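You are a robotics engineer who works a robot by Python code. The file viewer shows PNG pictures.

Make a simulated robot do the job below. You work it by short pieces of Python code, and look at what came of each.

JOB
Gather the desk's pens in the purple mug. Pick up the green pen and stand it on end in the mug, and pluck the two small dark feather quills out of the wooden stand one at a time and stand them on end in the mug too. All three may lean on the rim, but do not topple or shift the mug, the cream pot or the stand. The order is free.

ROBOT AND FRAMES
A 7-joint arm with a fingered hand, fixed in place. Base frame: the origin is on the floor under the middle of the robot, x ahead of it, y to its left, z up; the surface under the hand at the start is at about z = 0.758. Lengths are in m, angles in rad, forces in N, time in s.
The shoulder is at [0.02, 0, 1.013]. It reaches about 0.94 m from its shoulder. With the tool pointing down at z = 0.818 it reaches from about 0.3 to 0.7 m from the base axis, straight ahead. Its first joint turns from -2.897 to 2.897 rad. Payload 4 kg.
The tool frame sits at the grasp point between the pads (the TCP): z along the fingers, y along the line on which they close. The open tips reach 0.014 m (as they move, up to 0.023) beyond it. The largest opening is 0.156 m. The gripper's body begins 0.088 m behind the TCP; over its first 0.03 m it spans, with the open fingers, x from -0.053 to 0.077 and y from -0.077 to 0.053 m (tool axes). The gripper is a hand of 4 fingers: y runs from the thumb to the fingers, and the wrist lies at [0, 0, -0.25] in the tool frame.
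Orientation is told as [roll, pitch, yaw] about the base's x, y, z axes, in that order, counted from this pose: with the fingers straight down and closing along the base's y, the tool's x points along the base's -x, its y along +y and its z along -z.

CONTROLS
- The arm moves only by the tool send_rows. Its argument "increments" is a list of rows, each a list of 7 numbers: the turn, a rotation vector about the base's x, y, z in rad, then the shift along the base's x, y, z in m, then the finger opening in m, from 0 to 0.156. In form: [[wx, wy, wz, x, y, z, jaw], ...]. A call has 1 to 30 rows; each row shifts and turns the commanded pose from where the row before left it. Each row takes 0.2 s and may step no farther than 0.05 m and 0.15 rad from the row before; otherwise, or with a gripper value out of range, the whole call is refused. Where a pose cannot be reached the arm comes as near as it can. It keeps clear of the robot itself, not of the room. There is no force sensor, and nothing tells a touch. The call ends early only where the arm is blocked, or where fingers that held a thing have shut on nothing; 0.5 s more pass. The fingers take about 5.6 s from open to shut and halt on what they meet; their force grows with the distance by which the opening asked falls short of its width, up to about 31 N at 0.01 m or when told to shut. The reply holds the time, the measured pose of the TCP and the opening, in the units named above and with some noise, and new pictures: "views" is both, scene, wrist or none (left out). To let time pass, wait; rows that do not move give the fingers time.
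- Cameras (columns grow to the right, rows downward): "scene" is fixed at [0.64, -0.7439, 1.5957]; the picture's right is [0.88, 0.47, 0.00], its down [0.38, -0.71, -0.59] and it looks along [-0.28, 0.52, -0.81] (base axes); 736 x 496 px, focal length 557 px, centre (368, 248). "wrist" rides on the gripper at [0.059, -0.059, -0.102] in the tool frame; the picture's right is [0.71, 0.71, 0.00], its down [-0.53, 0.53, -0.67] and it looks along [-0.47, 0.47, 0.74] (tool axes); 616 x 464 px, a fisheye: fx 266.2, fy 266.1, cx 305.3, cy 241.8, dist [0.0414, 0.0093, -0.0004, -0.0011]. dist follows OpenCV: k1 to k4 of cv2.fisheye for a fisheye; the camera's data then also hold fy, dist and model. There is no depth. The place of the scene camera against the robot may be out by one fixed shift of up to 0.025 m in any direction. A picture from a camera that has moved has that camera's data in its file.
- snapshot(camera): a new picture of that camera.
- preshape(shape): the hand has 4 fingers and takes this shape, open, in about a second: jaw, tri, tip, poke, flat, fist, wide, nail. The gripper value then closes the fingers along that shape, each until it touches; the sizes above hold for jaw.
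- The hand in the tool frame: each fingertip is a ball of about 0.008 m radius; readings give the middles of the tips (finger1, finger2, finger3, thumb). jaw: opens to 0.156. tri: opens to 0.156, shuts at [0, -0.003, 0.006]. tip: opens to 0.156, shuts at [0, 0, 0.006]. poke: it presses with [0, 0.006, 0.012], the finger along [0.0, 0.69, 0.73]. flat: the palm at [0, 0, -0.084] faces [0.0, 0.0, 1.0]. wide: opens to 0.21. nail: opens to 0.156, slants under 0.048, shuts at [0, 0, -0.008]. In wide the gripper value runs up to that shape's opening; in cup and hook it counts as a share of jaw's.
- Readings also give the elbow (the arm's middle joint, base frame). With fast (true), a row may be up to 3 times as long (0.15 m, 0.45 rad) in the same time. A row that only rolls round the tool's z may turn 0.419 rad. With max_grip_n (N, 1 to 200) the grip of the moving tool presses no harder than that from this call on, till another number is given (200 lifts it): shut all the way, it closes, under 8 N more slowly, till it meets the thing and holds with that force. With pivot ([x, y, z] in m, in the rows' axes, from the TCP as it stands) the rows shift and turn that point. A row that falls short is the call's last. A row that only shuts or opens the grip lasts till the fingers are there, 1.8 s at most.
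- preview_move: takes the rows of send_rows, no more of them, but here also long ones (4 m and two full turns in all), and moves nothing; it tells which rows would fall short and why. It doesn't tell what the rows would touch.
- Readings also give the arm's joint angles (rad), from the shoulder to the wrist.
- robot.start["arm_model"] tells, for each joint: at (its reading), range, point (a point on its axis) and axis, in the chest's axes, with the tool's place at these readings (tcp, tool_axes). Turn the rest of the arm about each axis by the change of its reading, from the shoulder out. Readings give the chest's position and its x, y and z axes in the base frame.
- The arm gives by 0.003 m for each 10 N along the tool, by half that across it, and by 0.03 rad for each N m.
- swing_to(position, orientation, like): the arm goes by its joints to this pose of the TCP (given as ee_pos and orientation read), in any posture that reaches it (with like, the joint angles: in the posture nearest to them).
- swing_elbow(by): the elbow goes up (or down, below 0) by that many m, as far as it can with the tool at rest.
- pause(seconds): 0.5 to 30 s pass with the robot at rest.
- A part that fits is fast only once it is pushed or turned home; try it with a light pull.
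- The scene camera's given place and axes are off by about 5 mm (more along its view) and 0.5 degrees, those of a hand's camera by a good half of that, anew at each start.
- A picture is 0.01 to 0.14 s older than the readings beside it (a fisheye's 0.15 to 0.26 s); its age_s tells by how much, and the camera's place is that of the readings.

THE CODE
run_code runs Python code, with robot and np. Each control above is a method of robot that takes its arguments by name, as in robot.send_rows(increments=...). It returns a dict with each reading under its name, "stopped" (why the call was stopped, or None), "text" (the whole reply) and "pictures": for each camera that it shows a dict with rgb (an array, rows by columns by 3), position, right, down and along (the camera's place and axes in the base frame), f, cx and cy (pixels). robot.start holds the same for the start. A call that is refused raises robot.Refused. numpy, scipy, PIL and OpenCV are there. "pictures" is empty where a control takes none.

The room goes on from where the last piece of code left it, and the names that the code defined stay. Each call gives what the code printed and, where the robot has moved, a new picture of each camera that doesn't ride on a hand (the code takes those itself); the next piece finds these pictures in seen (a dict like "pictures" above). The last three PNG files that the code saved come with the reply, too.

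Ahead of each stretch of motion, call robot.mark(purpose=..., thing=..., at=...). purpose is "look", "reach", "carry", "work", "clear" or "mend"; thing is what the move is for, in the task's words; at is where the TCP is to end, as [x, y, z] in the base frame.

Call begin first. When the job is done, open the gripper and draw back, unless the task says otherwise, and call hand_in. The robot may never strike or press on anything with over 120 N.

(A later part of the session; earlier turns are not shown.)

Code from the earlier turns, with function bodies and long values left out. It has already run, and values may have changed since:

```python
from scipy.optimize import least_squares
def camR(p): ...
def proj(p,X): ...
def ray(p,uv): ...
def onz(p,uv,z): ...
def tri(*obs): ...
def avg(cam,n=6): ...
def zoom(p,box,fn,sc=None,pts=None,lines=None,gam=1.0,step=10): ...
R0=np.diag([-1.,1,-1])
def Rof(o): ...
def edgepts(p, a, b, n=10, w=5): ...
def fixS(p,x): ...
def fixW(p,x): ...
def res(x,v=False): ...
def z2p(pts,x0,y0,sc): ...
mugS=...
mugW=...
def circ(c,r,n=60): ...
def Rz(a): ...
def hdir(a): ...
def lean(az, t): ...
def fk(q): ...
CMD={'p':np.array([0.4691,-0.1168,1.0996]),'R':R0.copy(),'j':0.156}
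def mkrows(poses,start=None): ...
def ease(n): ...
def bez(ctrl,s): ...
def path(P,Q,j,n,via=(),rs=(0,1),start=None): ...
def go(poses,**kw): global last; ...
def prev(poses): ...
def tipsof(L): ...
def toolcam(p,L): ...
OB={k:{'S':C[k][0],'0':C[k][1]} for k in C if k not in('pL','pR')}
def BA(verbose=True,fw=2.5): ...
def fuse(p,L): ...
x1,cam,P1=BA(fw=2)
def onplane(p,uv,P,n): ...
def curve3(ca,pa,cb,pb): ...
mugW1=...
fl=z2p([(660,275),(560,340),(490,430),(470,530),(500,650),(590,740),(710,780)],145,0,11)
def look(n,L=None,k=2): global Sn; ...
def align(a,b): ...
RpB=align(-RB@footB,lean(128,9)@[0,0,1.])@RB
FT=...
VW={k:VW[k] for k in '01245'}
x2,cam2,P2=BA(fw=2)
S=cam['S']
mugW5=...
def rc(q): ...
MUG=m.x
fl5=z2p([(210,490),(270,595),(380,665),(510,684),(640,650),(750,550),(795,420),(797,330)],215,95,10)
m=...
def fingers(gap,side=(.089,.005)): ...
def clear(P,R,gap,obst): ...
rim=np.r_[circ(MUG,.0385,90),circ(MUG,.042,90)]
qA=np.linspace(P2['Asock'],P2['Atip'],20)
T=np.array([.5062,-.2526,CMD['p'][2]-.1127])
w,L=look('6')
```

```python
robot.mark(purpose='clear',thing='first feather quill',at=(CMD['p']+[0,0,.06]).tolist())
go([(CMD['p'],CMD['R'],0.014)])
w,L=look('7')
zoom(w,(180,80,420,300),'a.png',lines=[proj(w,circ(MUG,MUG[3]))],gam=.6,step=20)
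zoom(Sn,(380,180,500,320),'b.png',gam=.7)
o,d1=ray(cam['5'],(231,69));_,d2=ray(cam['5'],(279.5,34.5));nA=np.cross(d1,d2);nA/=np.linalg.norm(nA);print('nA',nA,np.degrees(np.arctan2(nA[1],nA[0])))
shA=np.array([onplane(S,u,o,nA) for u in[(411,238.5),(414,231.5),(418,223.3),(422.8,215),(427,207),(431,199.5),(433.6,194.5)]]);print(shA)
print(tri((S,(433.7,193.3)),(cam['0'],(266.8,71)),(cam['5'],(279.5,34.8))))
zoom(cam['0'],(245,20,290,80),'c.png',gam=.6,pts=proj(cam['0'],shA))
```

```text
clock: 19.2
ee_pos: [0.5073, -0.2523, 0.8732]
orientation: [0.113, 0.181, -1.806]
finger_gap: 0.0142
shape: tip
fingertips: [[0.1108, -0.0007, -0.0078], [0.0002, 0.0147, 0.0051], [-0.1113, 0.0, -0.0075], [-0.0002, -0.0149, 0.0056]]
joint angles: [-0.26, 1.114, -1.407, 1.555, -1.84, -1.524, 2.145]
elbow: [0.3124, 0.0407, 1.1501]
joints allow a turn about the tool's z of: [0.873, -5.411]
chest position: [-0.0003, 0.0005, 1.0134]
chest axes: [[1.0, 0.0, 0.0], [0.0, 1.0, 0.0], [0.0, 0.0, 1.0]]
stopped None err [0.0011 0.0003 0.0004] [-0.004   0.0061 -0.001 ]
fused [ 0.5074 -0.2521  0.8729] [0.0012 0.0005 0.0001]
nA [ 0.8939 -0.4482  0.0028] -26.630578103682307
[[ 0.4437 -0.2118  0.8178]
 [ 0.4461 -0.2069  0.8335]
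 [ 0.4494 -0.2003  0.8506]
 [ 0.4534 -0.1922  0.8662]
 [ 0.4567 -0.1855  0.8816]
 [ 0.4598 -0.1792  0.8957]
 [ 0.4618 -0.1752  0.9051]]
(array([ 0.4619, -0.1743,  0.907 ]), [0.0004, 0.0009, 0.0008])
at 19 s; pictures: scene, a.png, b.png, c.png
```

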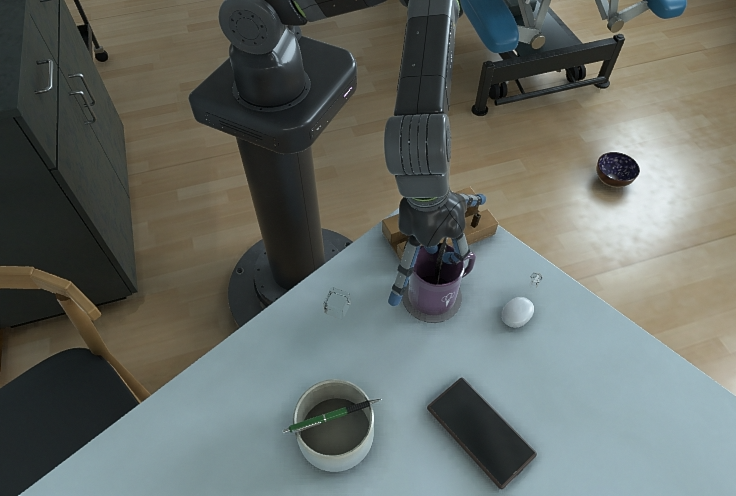

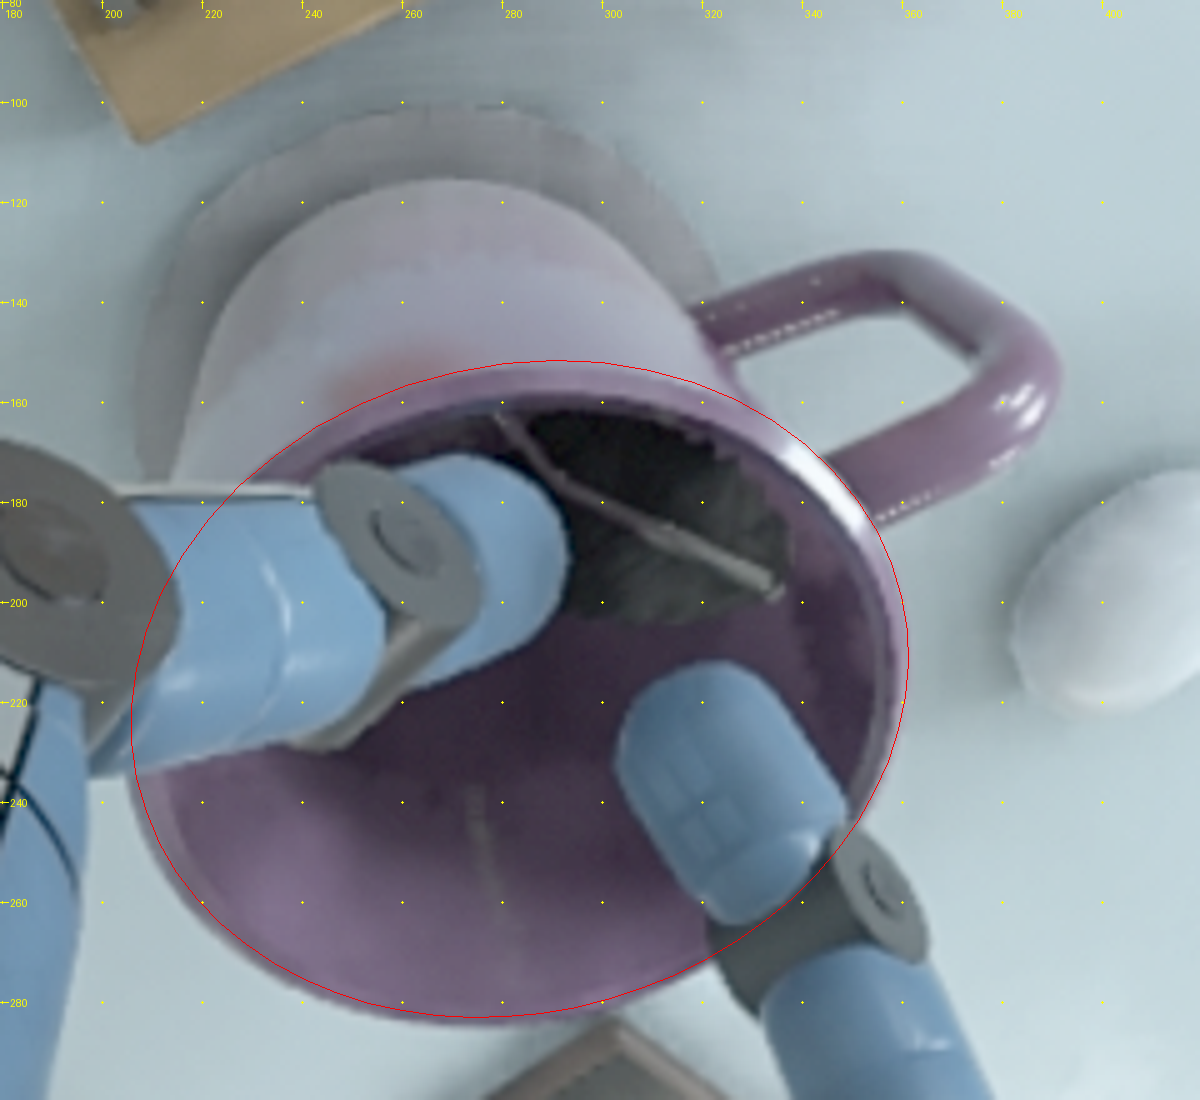

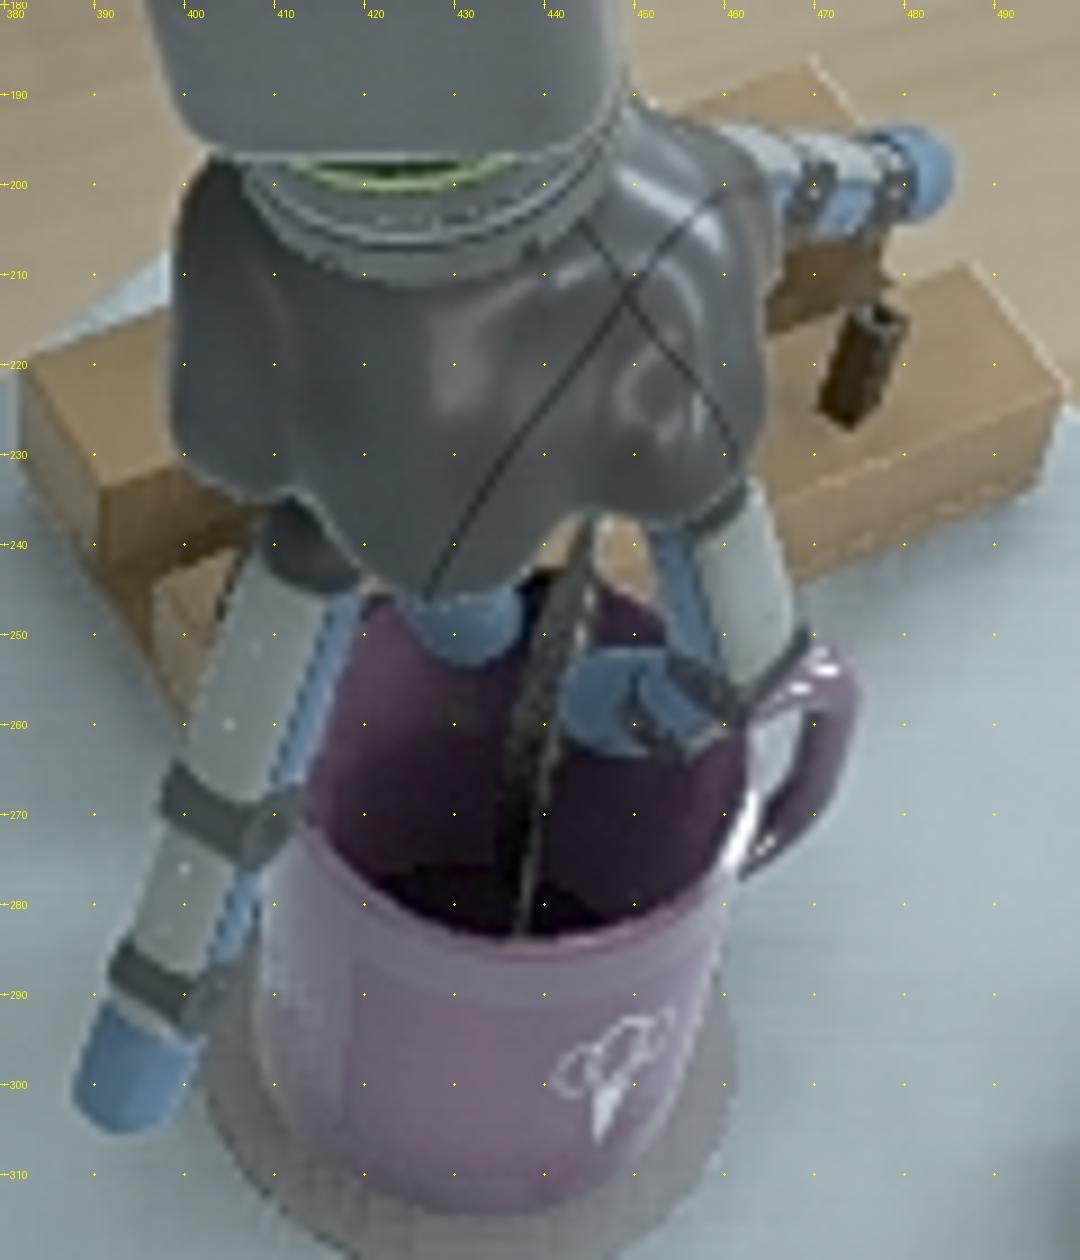

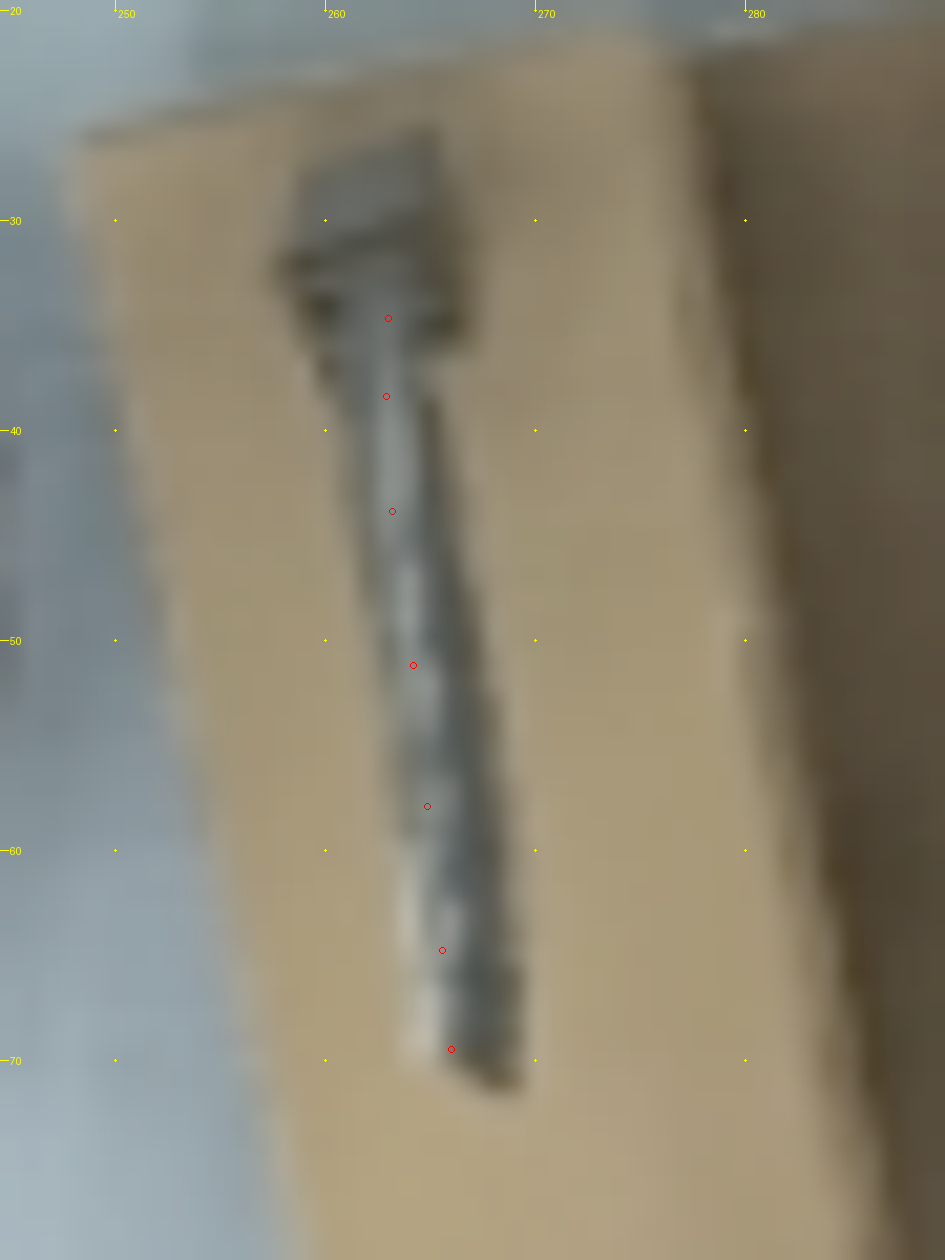

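```python
RA=Rz(-116.8)@R0;GA=np.array([.4567,-.1843,.8895])
p0=CMD['p']
ps=path(GA,RA,.022,17,via=[p0+[0,0,.07],p0+[-.005,.005,.115],GA+[0,0,.095],GA+[0,0,.055]],rs=(.1,.75))
ps=[(P,Q,.014 if i<3 else .022) for i,(P,Q,_) in enumerate(ps)]
qA=np.concatenate([np.linspace(shA[i],shA[i+1],6) for i in range(6)]+[[[.4619,-.1743,.908]]])
qB=np.linspace([.515,-.262,.767],[.512,-.225,.887],20)
for P,Q,j in ps: print(P,clear(P,Q,j,qA).min(),clear(P,Q,j,qB).min(),clear(P,Q,j,rim).min())
assert min(clear(P,Q,j,qA).min() for P,Q,j in ps)>.004
prev(ps)
robot.mark(purpose='reach',thing='second feather quill',at=GA.tolist())
go(ps)
w,L=look('8')
zoom(w,(200,80,420,300),'a.png',pts=proj(w,np.r_[shA,tipsof(L)]),gam=.7,step=20)
zoom(Sn,(380,160,490,320),'b.png',pts=proj(Sn,tipsof(L)),gam=.7)
```

```text
[ 0.5062 -0.2526  0.8804] 0.0502 0.0174 0.009
[ 0.506  -0.2523  0.8922] 0.0523 0.0197 0.0188
[ 0.5053 -0.2515  0.9068] 0.0558 0.0229 0.0323
[ 0.5037 -0.2495  0.9225] 0.0612 0.0326 0.0449
[ 0.5009 -0.2457  0.9377] 0.0629 0.0442 0.0586
[ 0.4964 -0.2397  0.9508] 0.0615 0.0531 0.0715
[ 0.4905 -0.2316  0.9603] 0.0593 0.0602 0.0821
[ 0.4835 -0.2219  0.9655] 0.0555 0.0647 0.0893
[ 0.4763 -0.2119  0.9659] 0.05 0.0664 0.0926
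[ 0.4697 -0.2026  0.9617] 0.0428 0.0654 0.0896
[ 0.4643 -0.195   0.9534] 0.0343 0.0619 0.0837
[ 0.4605 -0.1896  0.9423] 0.025 0.0566 0.0753
[ 0.4582 -0.1865  0.9296] 0.0168 0.0507 0.0658
[ 0.4572 -0.1849  0.9167] 0.0129 0.0447 0.0562
[ 0.4568 -0.1844  0.9049] 0.0108 0.0386 0.0478
[ 0.4567 -0.1843  0.8955] 0.0097 0.0335 0.0418
[ 0.4567 -0.1843  0.8895] 0.0095 0.0307 0.0385
every row is in reach
fingertips at the last pose, as now bent (base frame): [[0.507, -0.085, 0.898], [0.471, -0.191, 0.884], [0.407, -0.284, 0.898], [0.444, -0.178, 0.884]]
clock: 23.1
ee_pos: [0.4572, -0.1843, 0.8898]
orientation: [0.002, 0.001, -2.036]
finger_gap: 0.0221
shape: tip
fingertips: [[0.1108, -0.0007, -0.0078], [0.0001, 0.0189, 0.0059], [-0.1113, 0.0, -0.0075], [-0.0003, -0.019, 0.0067]]
joint angles: [-0.607, 1.173, -1.618, 1.789, -1.967, -1.529, 2.424]
elbow: [0.2862, 0.1389, 1.1415]
joints allow a turn about the tool's z of: [0.524, -5.934]
chest position: [-0.0003, 0.0005, 1.0134]
chest axes: [[1.0, 0.0, 0.0], [0.0, 1.0, 0.0], [0.0, 0.0, 1.0]]
stopped None err [0.0005 0.     0.0003] [-0.     -0.0022  0.0025]
fused [ 0.4577 -0.1842  0.89  ] [0.001  0.0001 0.0005]
at 23 s; pictures: scene, a.png, b.png
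```

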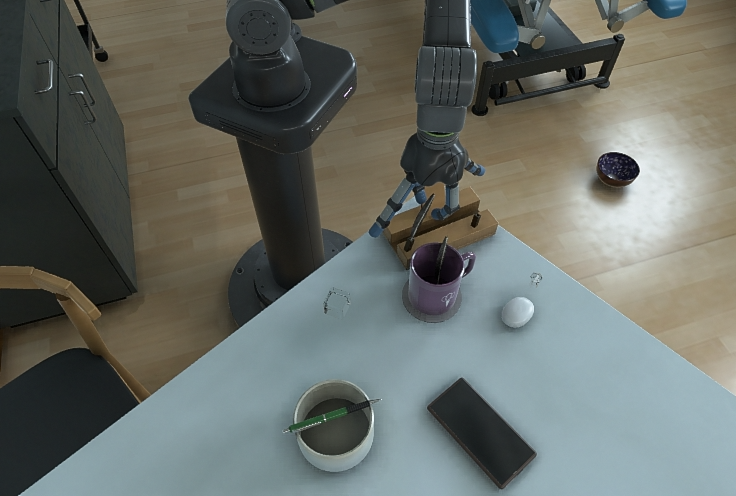

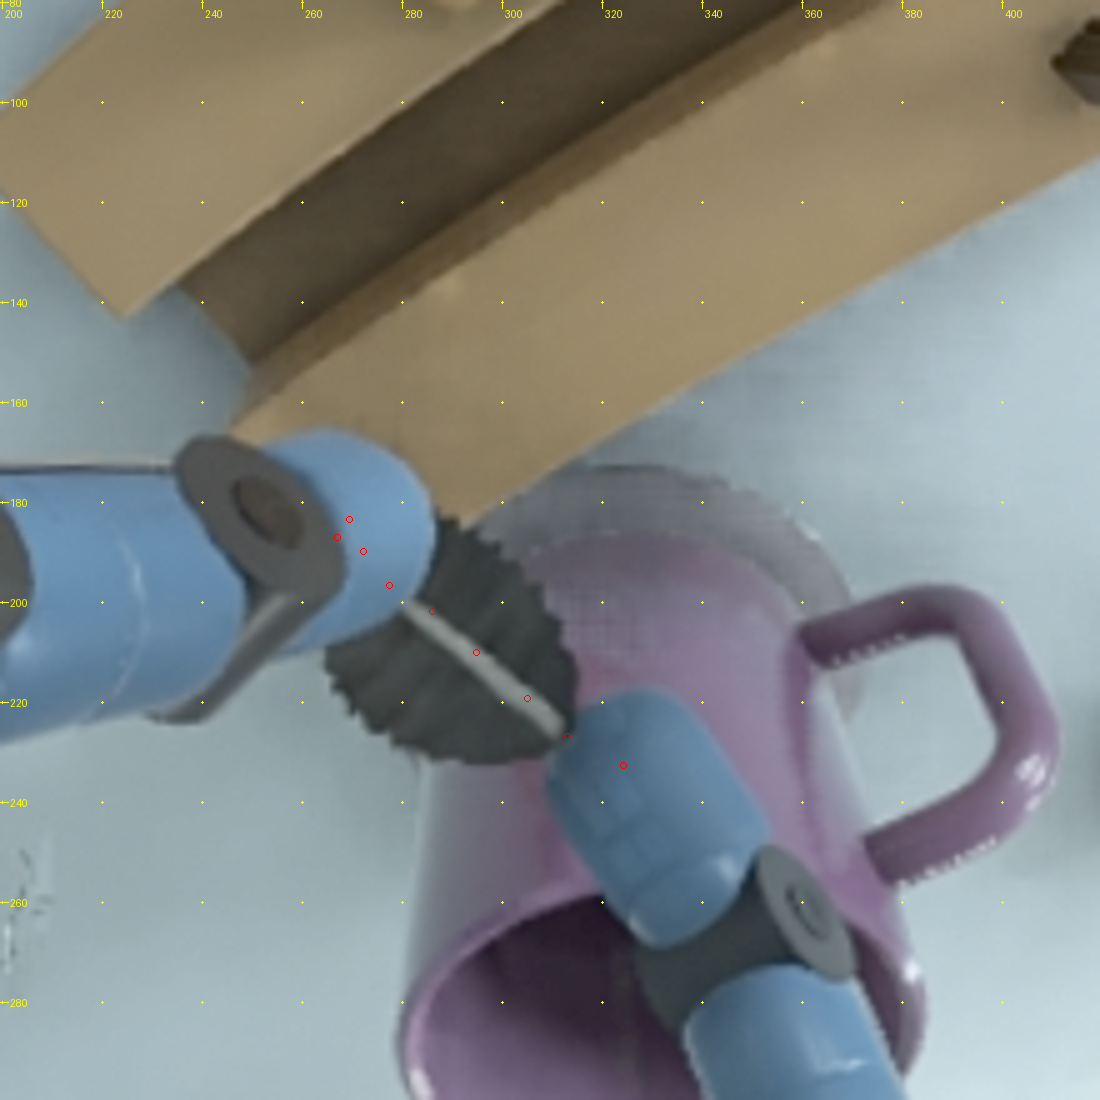

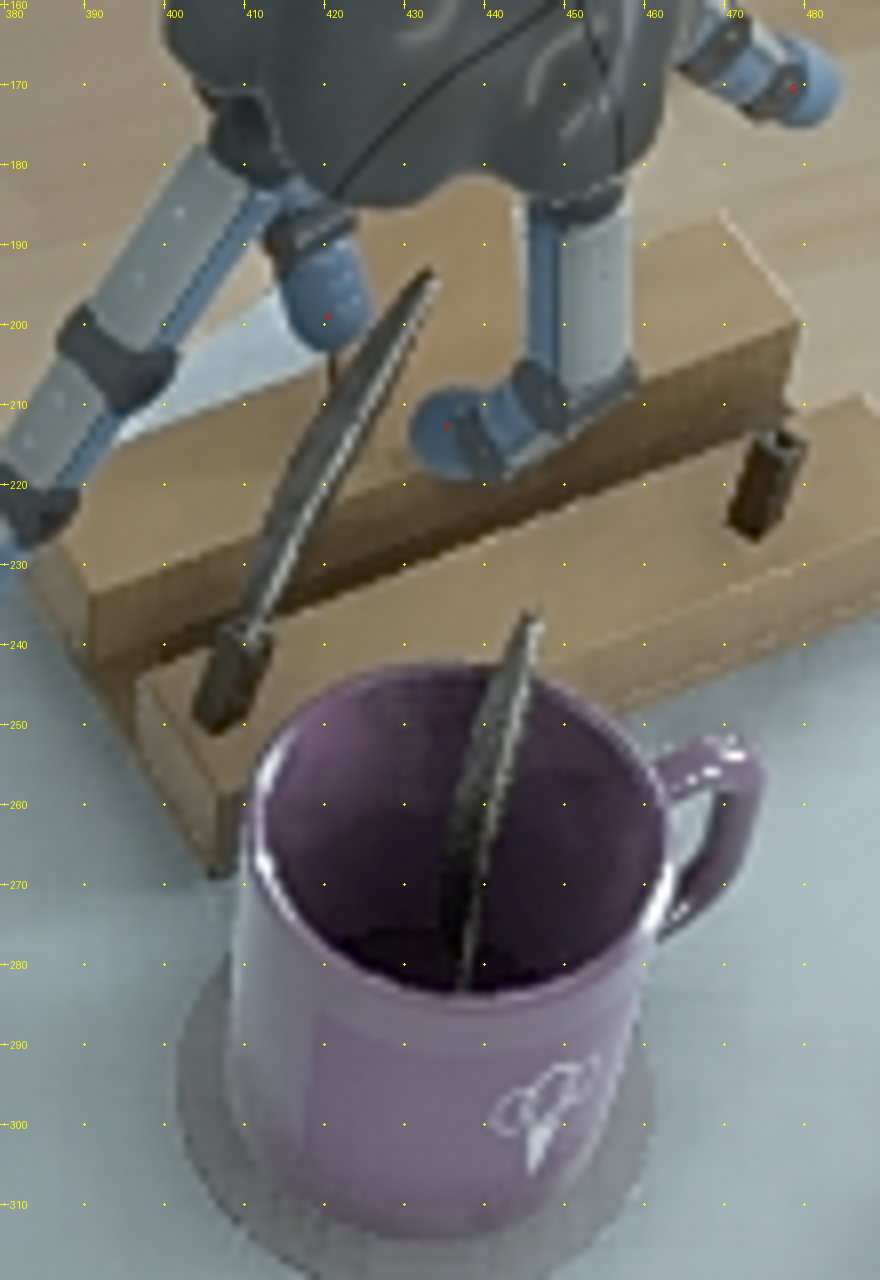

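```python
for c,a,b in((cam['0'],(262,26.6),(261.7,31)),(cam['5'],(221.5,77),(225.5,74.5)),(S,(406.2,251.3),(410.2,241.5))):
    d=onz(c,b,.8192)-onz(c,a,.7935);print(d/np.linalg.norm(d))
go([(CMD['p'],CMD['R'],0.0)],max_grip_n=6)
w,L=look('9')
zoom(w,(200,80,420,300),'a.png',pts=proj(w,np.r_[shA,tipsof(L)]),gam=.7,step=20)
zoom(Sn,(380,160,490,270),'b.png',pts=proj(Sn,tipsof(L)),gam=.7)
zoom(cam['5'],(210,55,245,90),'c.png',gam=.6,step=5)
```

```text
[0.1136 0.2672 0.9569]
[0.1247 0.2162 0.9684]
[0.1483 0.1811 0.9722]
clock: 24.6
ee_pos: [0.4571, -0.1842, 0.8896]
orientation: [0.002, 0.001, -2.036]
finger_gap: 0.0009
shape: tip
fingertips: [[0.1074, 0.0, -0.0062], [0.0003, 0.0091, 0.006], [-0.1077, 0.0005, -0.0063], [0.0002, -0.006, 0.0064]]
joint angles: [-0.609, 1.173, -1.618, 1.791, -1.967, -1.527, 2.424]
elbow: [0.2862, 0.1389, 1.1415]
joints allow a turn about the tool's z of: [0.524, -5.934]
chest position: [-0.0003, 0.0005, 1.0134]
chest axes: [[1.0, 0.0, 0.0], [0.0, 1.0, 0.0], [0.0, 0.0, 1.0]]
stopped None err [0.0004 0.0001 0.0001] [-0.     -0.0022  0.0025]
fused [ 0.4576 -0.184   0.8898] [0.0009 0.0003 0.0003]
at 25 s; pictures: scene, a.png, b.png, c.png
```

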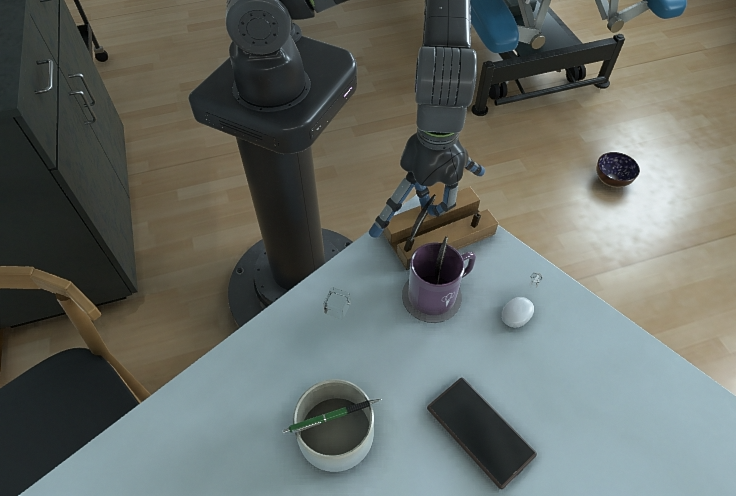

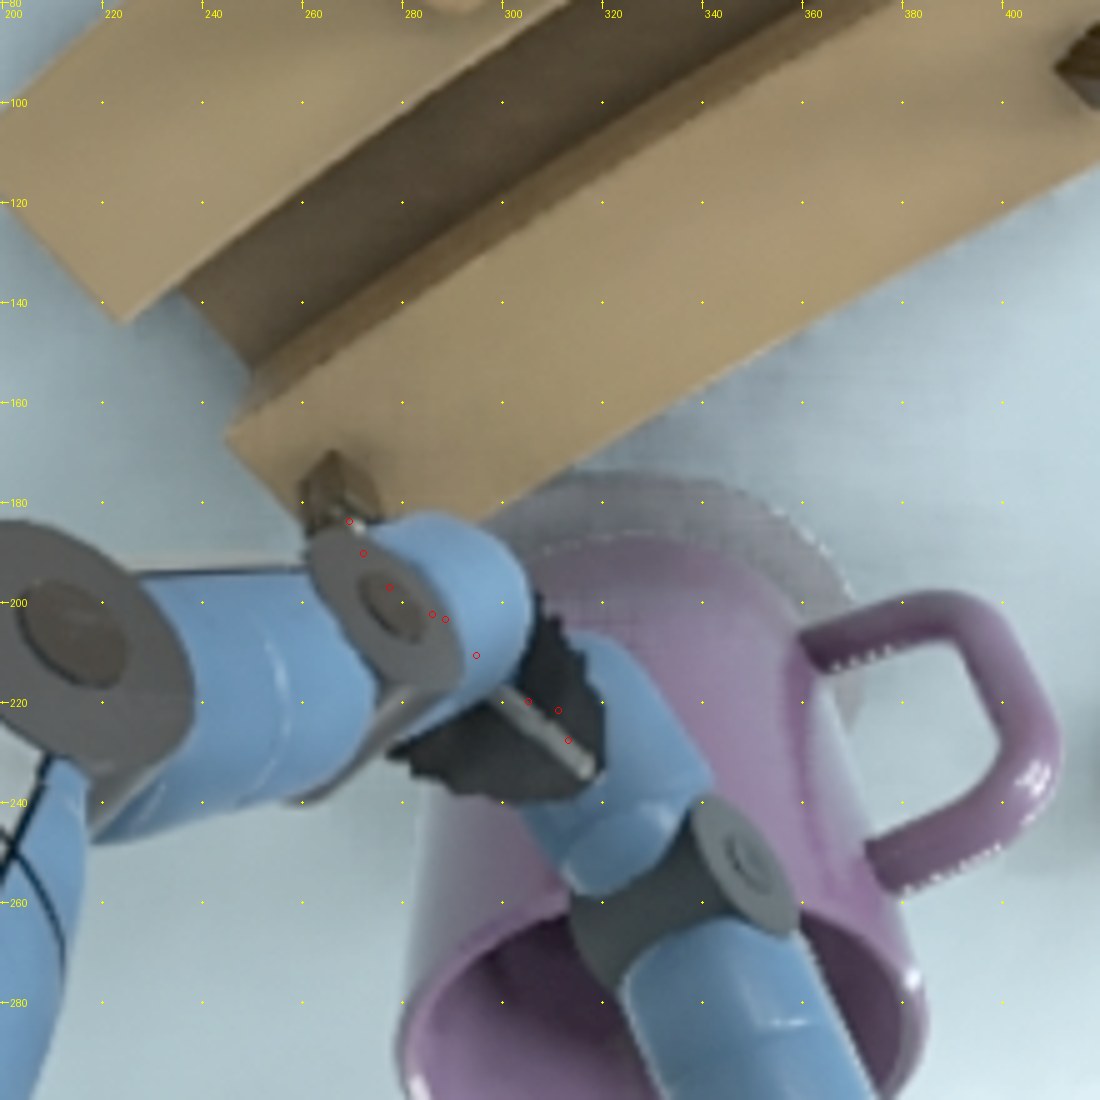

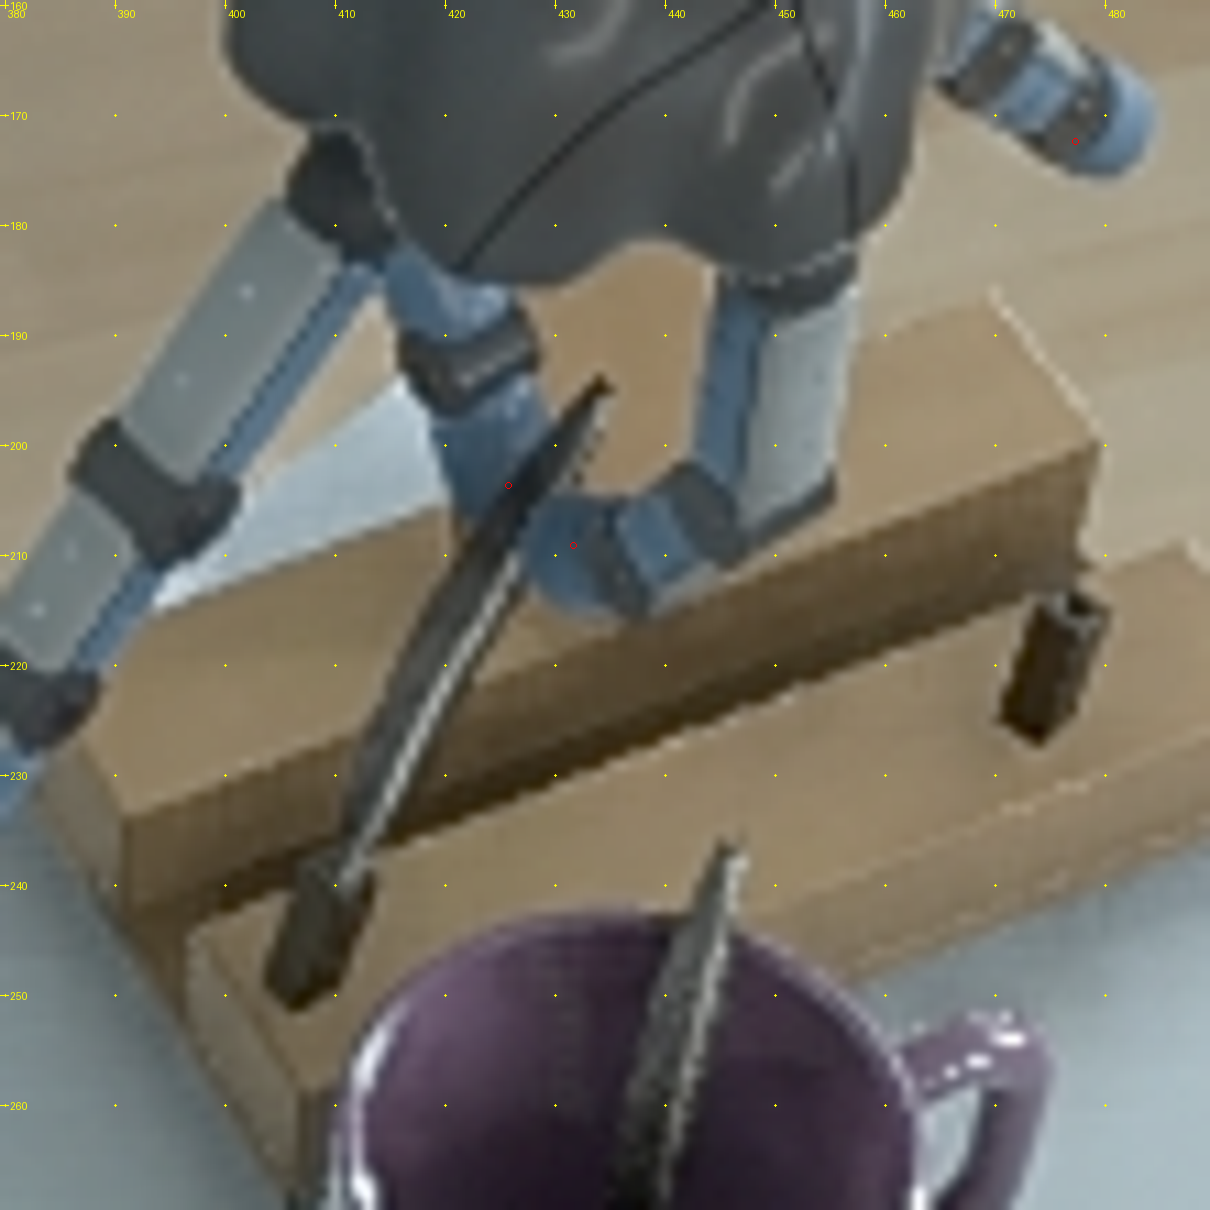

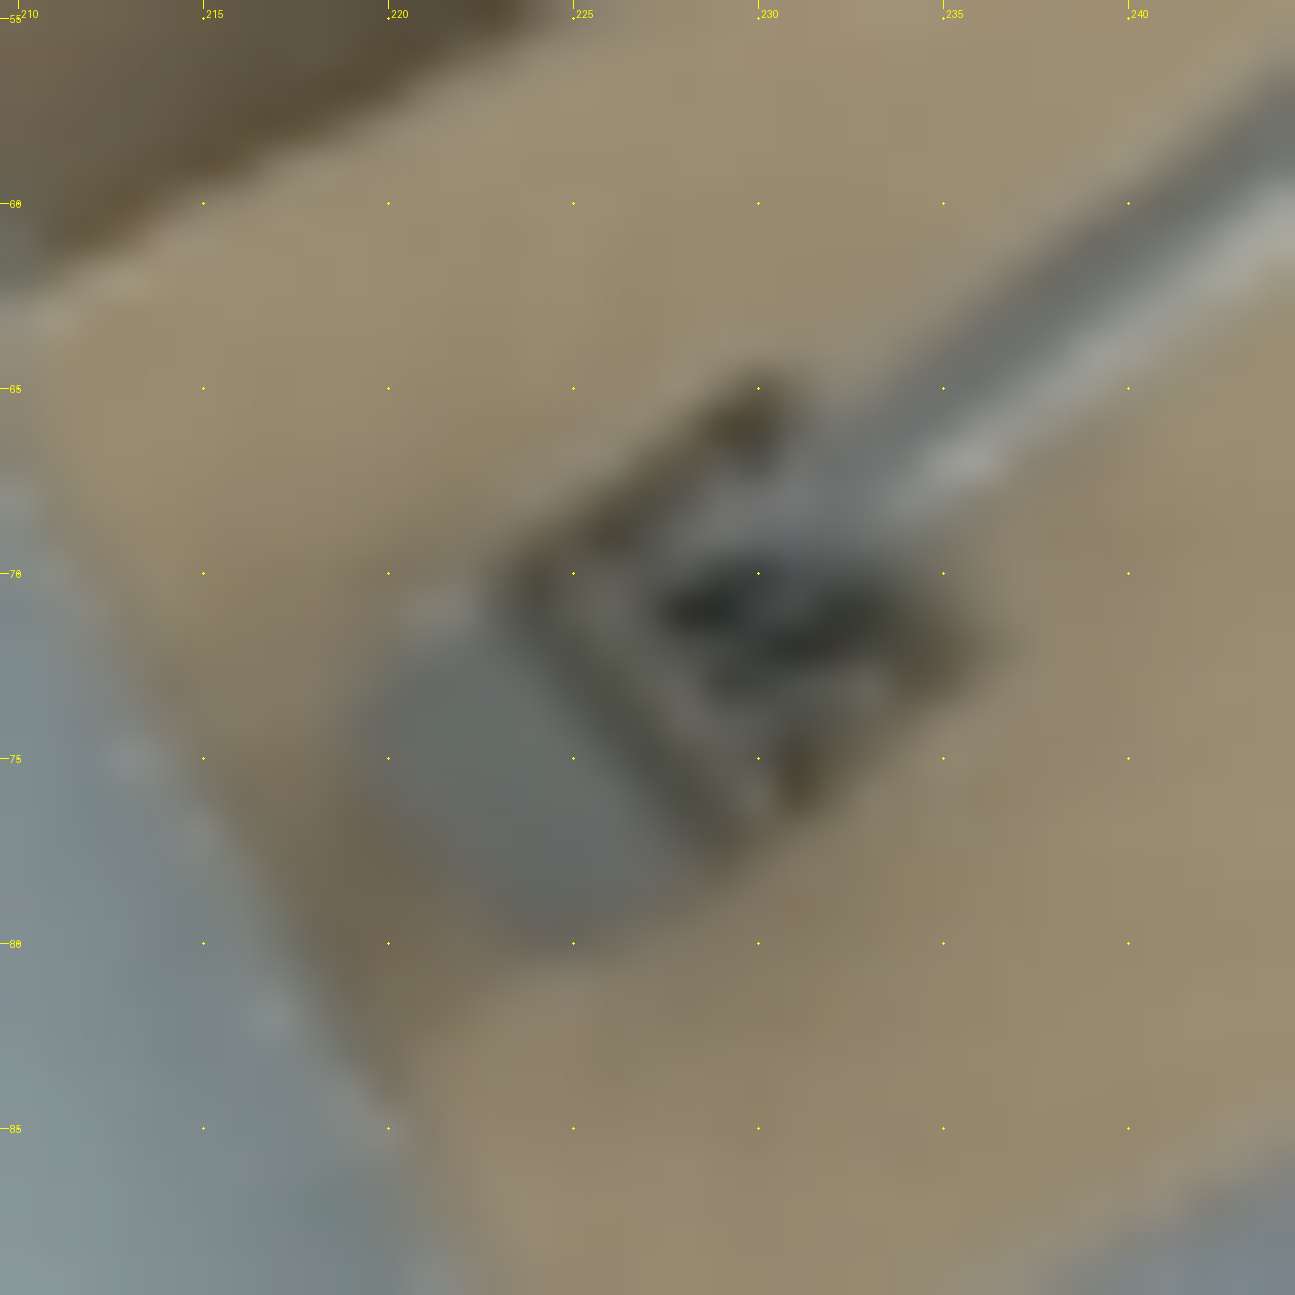

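```python
ax=np.array([.118,.235,.965]);ax/=np.linalg.norm(ax)
T=CMD['p']+.048*ax
robot.mark(purpose='work',thing='second feather quill',at=T.tolist())
go(path(T,RA,0.0,9))
w,L=look('10',k=5)
zoom(w,(220,130,420,340),'a.png',gam=.7,step=10)
zoom(Sn,(390,160,480,290),'b.png',pts=proj(Sn,tipsof(L)),gam=.7)
print('B tip',tri((cam['7'],(335,198)),(S,(446.3,236.2))))
```

```text
clock: 26.8
ee_pos: [0.4628, -0.1733, 0.9358]
orientation: [0.002, 0.001, -2.036]
finger_gap: 0.001
shape: tip
fingertips: [[0.0967, 0.0001, 0.0018], [0.0003, 0.0091, 0.006], [-0.0974, 0.0004, 0.0019], [0.0002, -0.006, 0.0064]]
joint angles: [-0.628, 1.126, -1.684, 1.728, -2.026, -1.602, 2.475]
elbow: [0.2782, 0.1431, 1.1551]
joints allow a turn about the tool's z of: [0.524, -5.934]
chest position: [-0.0003, 0.0005, 1.0134]
chest axes: [[1.0, 0.0, 0.0], [0.0, 1.0, 0.0], [0.0, 0.0, 1.0]]
stopped None err [ 0.0004 -0.0003 -0.    ] [-0.     -0.0022  0.0025]
fused [ 0.4632 -0.1735  0.9355] [ 0.0008 -0.0004 -0.0003]
B tip (array([ 0.5094, -0.2307,  0.8868]), [0.0001, 0.0001])
at 27 s; pictures: scene, a.png, b.png
```

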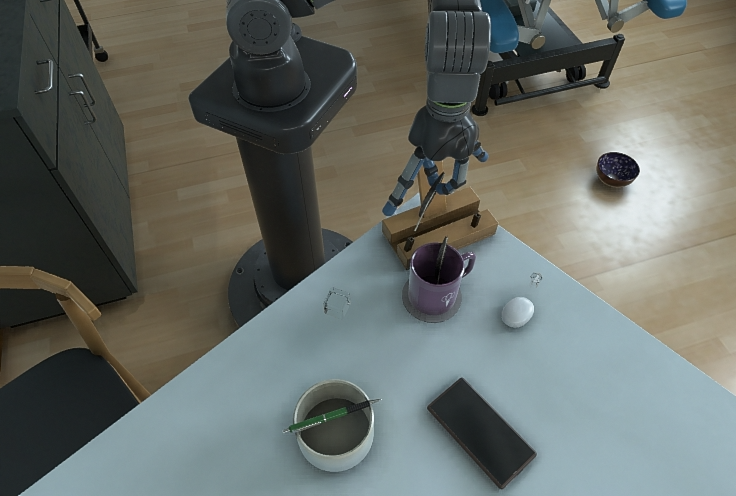

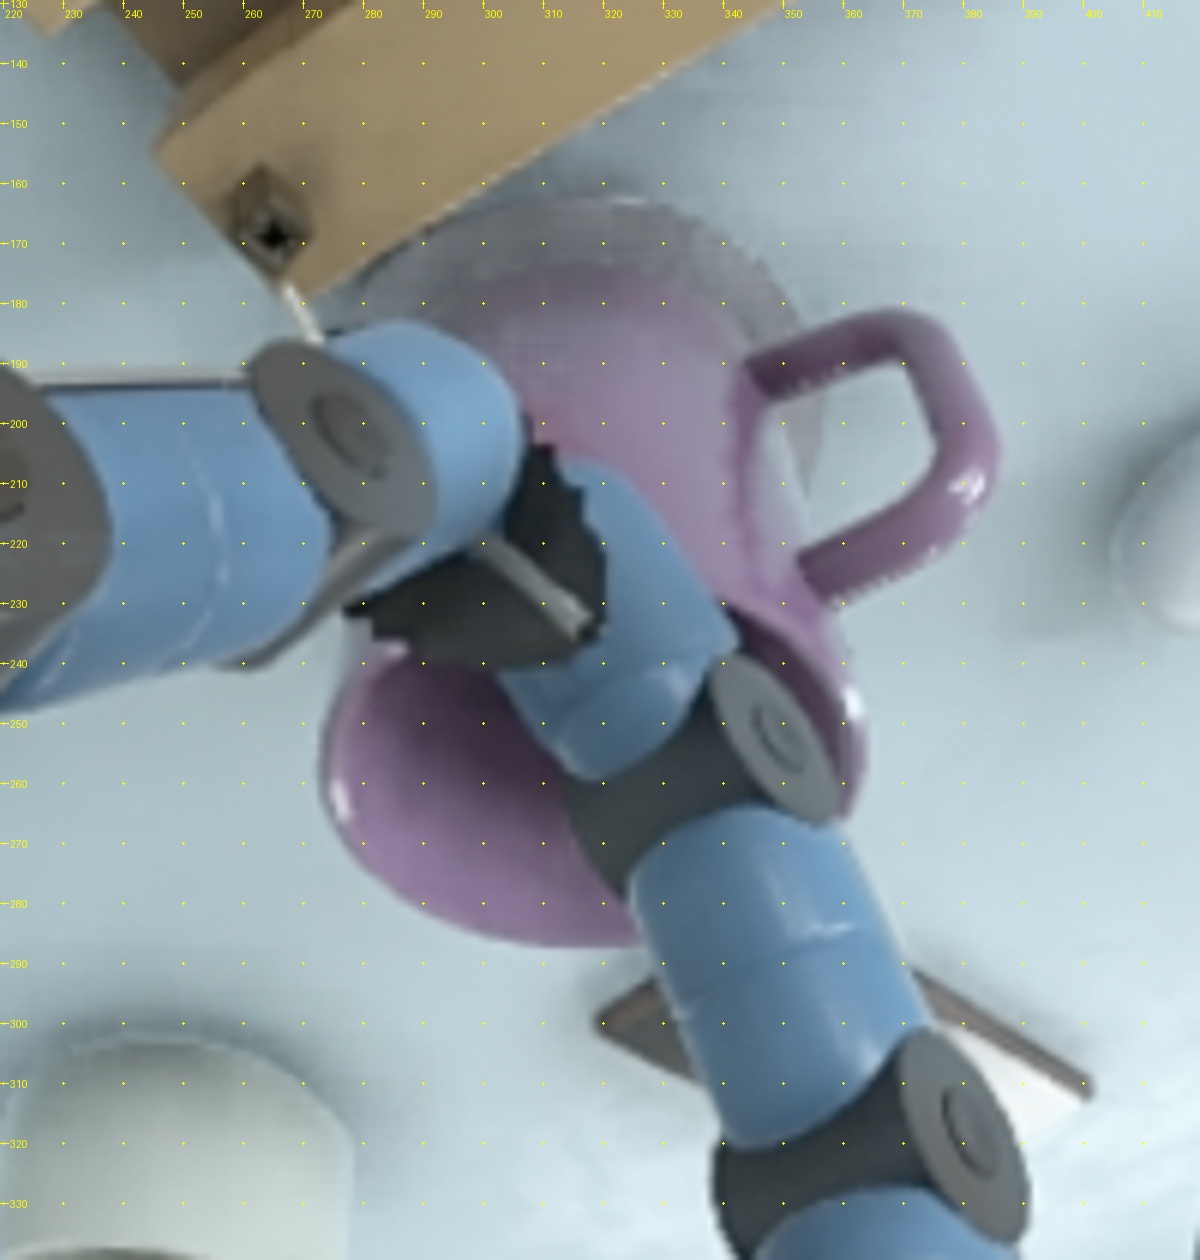

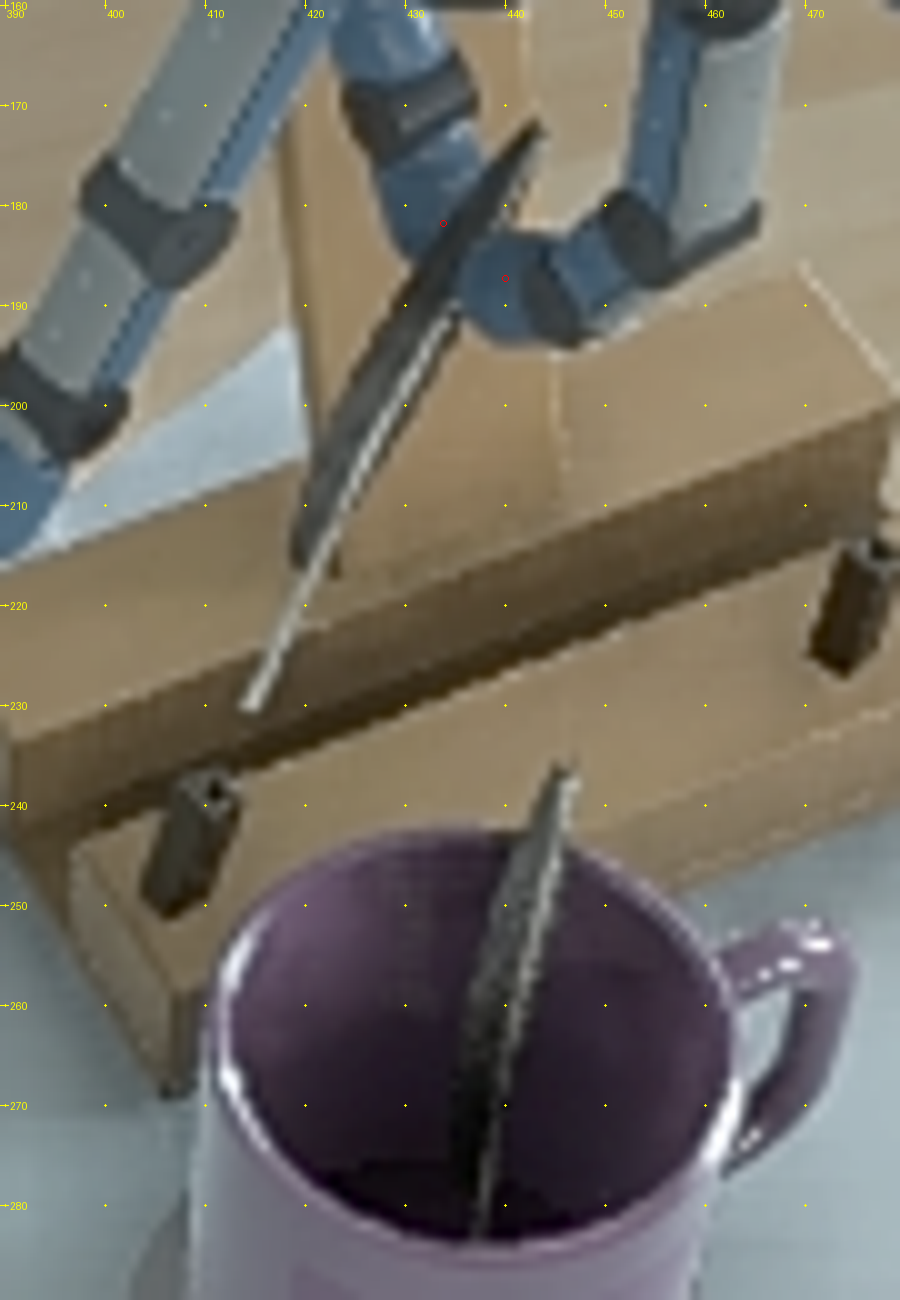

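```python
w=cam['10'];L=VW['10'][1]
X,e=tri((S,(414.3,230.6)),(w,(267,176.7)));footA=L['R'].T@(X-L['ee_pos']);print(X,e,footA)
Bt=np.array([.5094,-.2307,.8868])
shB2=curve3(cam['7'],[(279,162.5),(292,176.5),(311,186.5),(333,196)],S,[(437.3,284),(438.7,271),(441.5,259.5),(444,248),(446.5,237)])
d=shB2[0]-shB2[1];Bf=shB2[0]+d*(.767-shB2[0][2])/d[2];print('Bfoot',Bf)
cl=np.concatenate([np.linspace(a,b,8) for a,b in zip([Bf,*shB2[:-1]],[*shB2[:-1],Bt])])
hw=np.interp(cl[:,2],[.767,.8,.82,.86,.877,.887],[0,0,.011,.012,.008,0])[:,None]
dB=Bt-Bf;dB[2]=0;dB/=np.linalg.norm(dB)
qB=np.r_[cl,cl+hw*hdir(80),cl-hw*hdir(80)*1.15]
for xa in(40,50,60):
  for c in((.524,-.275),(.527,-.275),(.526,-.279),(.523,-.272)):
    Rb=Rz(xa-180)@R0;Q=align(-Rb@footA,lean(xa-10,9)@[0,0,1.])@Rb
    P=np.array([*c,.768-(Q@footA)[2]]);print(xa,c,P+Q@footA,clear(P,Q,.014,rim)[[0,1,2,4]],clear(P,Q,.014,qB)[:3],Q[:,2])
zoom(w,(190,280,310,400),'a.png',gam=.8)
```

```text
[ 0.4469 -0.2093  0.8394] [0.0004, 0.0004] [-0.0393  0.0013  0.0961]
(279, 162.5) (array([ 0.5144, -0.2565,  0.7844]), [0.0011, 0.0011])
(292, 176.5) (array([ 0.5125, -0.2497,  0.8257]), [0.0, 0.0])
(311, 186.5) (array([ 0.5112, -0.2396,  0.8591]), [0.0, 0.0])
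(333, 196) (array([ 0.51  , -0.2313,  0.8839]), [0.0, 0.0])
Bfoot [ 0.5151 -0.2594  0.767 ]
40 (0.524, -0.275) [ 0.5099 -0.2831  0.768 ] [0.0011 0.0245 0.0476 0.0274] [0.0321 0.0031 0.0611] [ 0.1541  0.1766 -0.9722]
40 (0.527, -0.275) [ 0.5129 -0.2831  0.768 ] [-0.0009  0.0222  0.0497  0.0255] [0.0341 0.004  0.0638] [ 0.1541  0.1766 -0.9722]
40 (0.526, -0.279) [ 0.5119 -0.2871  0.768 ] [-0.0022  0.0244  0.0476  0.0292] [0.0364 0.0069 0.0635] [ 0.1541  0.1766 -0.9722]
40 (0.523, -0.272) [ 0.5089 -0.2801  0.768 ] [0.0032 0.0224 0.0481 0.0258] [0.0293 0.0004 0.06  ] [ 0.1541  0.1766 -0.9722]
50 (0.524, -0.275) [ 0.5116 -0.2854  0.768 ] [0.0009 0.0259 0.0458 0.0299] [0.0317 0.004  0.0545] [ 0.1211  0.2006 -0.9722]
50 (0.527, -0.275) [ 0.5146 -0.2854  0.768 ] [-0.0011  0.0248  0.0476  0.0285] [0.0338 0.0051 0.0572] [ 0.1211  0.2006 -0.9722]
50 (0.526, -0.279) [ 0.5136 -0.2894  0.768 ] [-0.0021  0.0262  0.0451  0.0324] [0.0359 0.008  0.0563] [ 0.1211  0.2006 -0.9722]
50 (0.523, -0.272) [ 0.5106 -0.2824  0.768 ] [0.0029 0.0235 0.0466 0.0279] [0.029  0.0013 0.0538] [ 0.1211  0.2006 -0.9722]
60 (0.524, -0.275) [ 0.5136 -0.2874  0.768 ] [0.001  0.0256 0.0439 0.0324] [0.0311 0.0053 0.0475] [ 0.0844  0.2186 -0.9722]
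60 (0.527, -0.275) [ 0.5166 -0.2874  0.768 ] [-0.0011  0.0272  0.0454  0.0314] [0.0332 0.0061 0.0501] [ 0.0844  0.2186 -0.9722]
60 (0.526, -0.279) [ 0.5156 -0.2914  0.768 ] [-0.0019  0.0261  0.0426  0.0355] [0.0352 0.0094 0.0486] [ 0.0844  0.2186 -0.9722]
60 (0.523, -0.272) [ 0.5126 -0.2844  0.768 ] [0.0029 0.0239 0.0451 0.03  ] [0.0284 0.0025 0.0472] [ 0.0844  0.2186 -0.9722]
at 27 s; pictures: a.png
```

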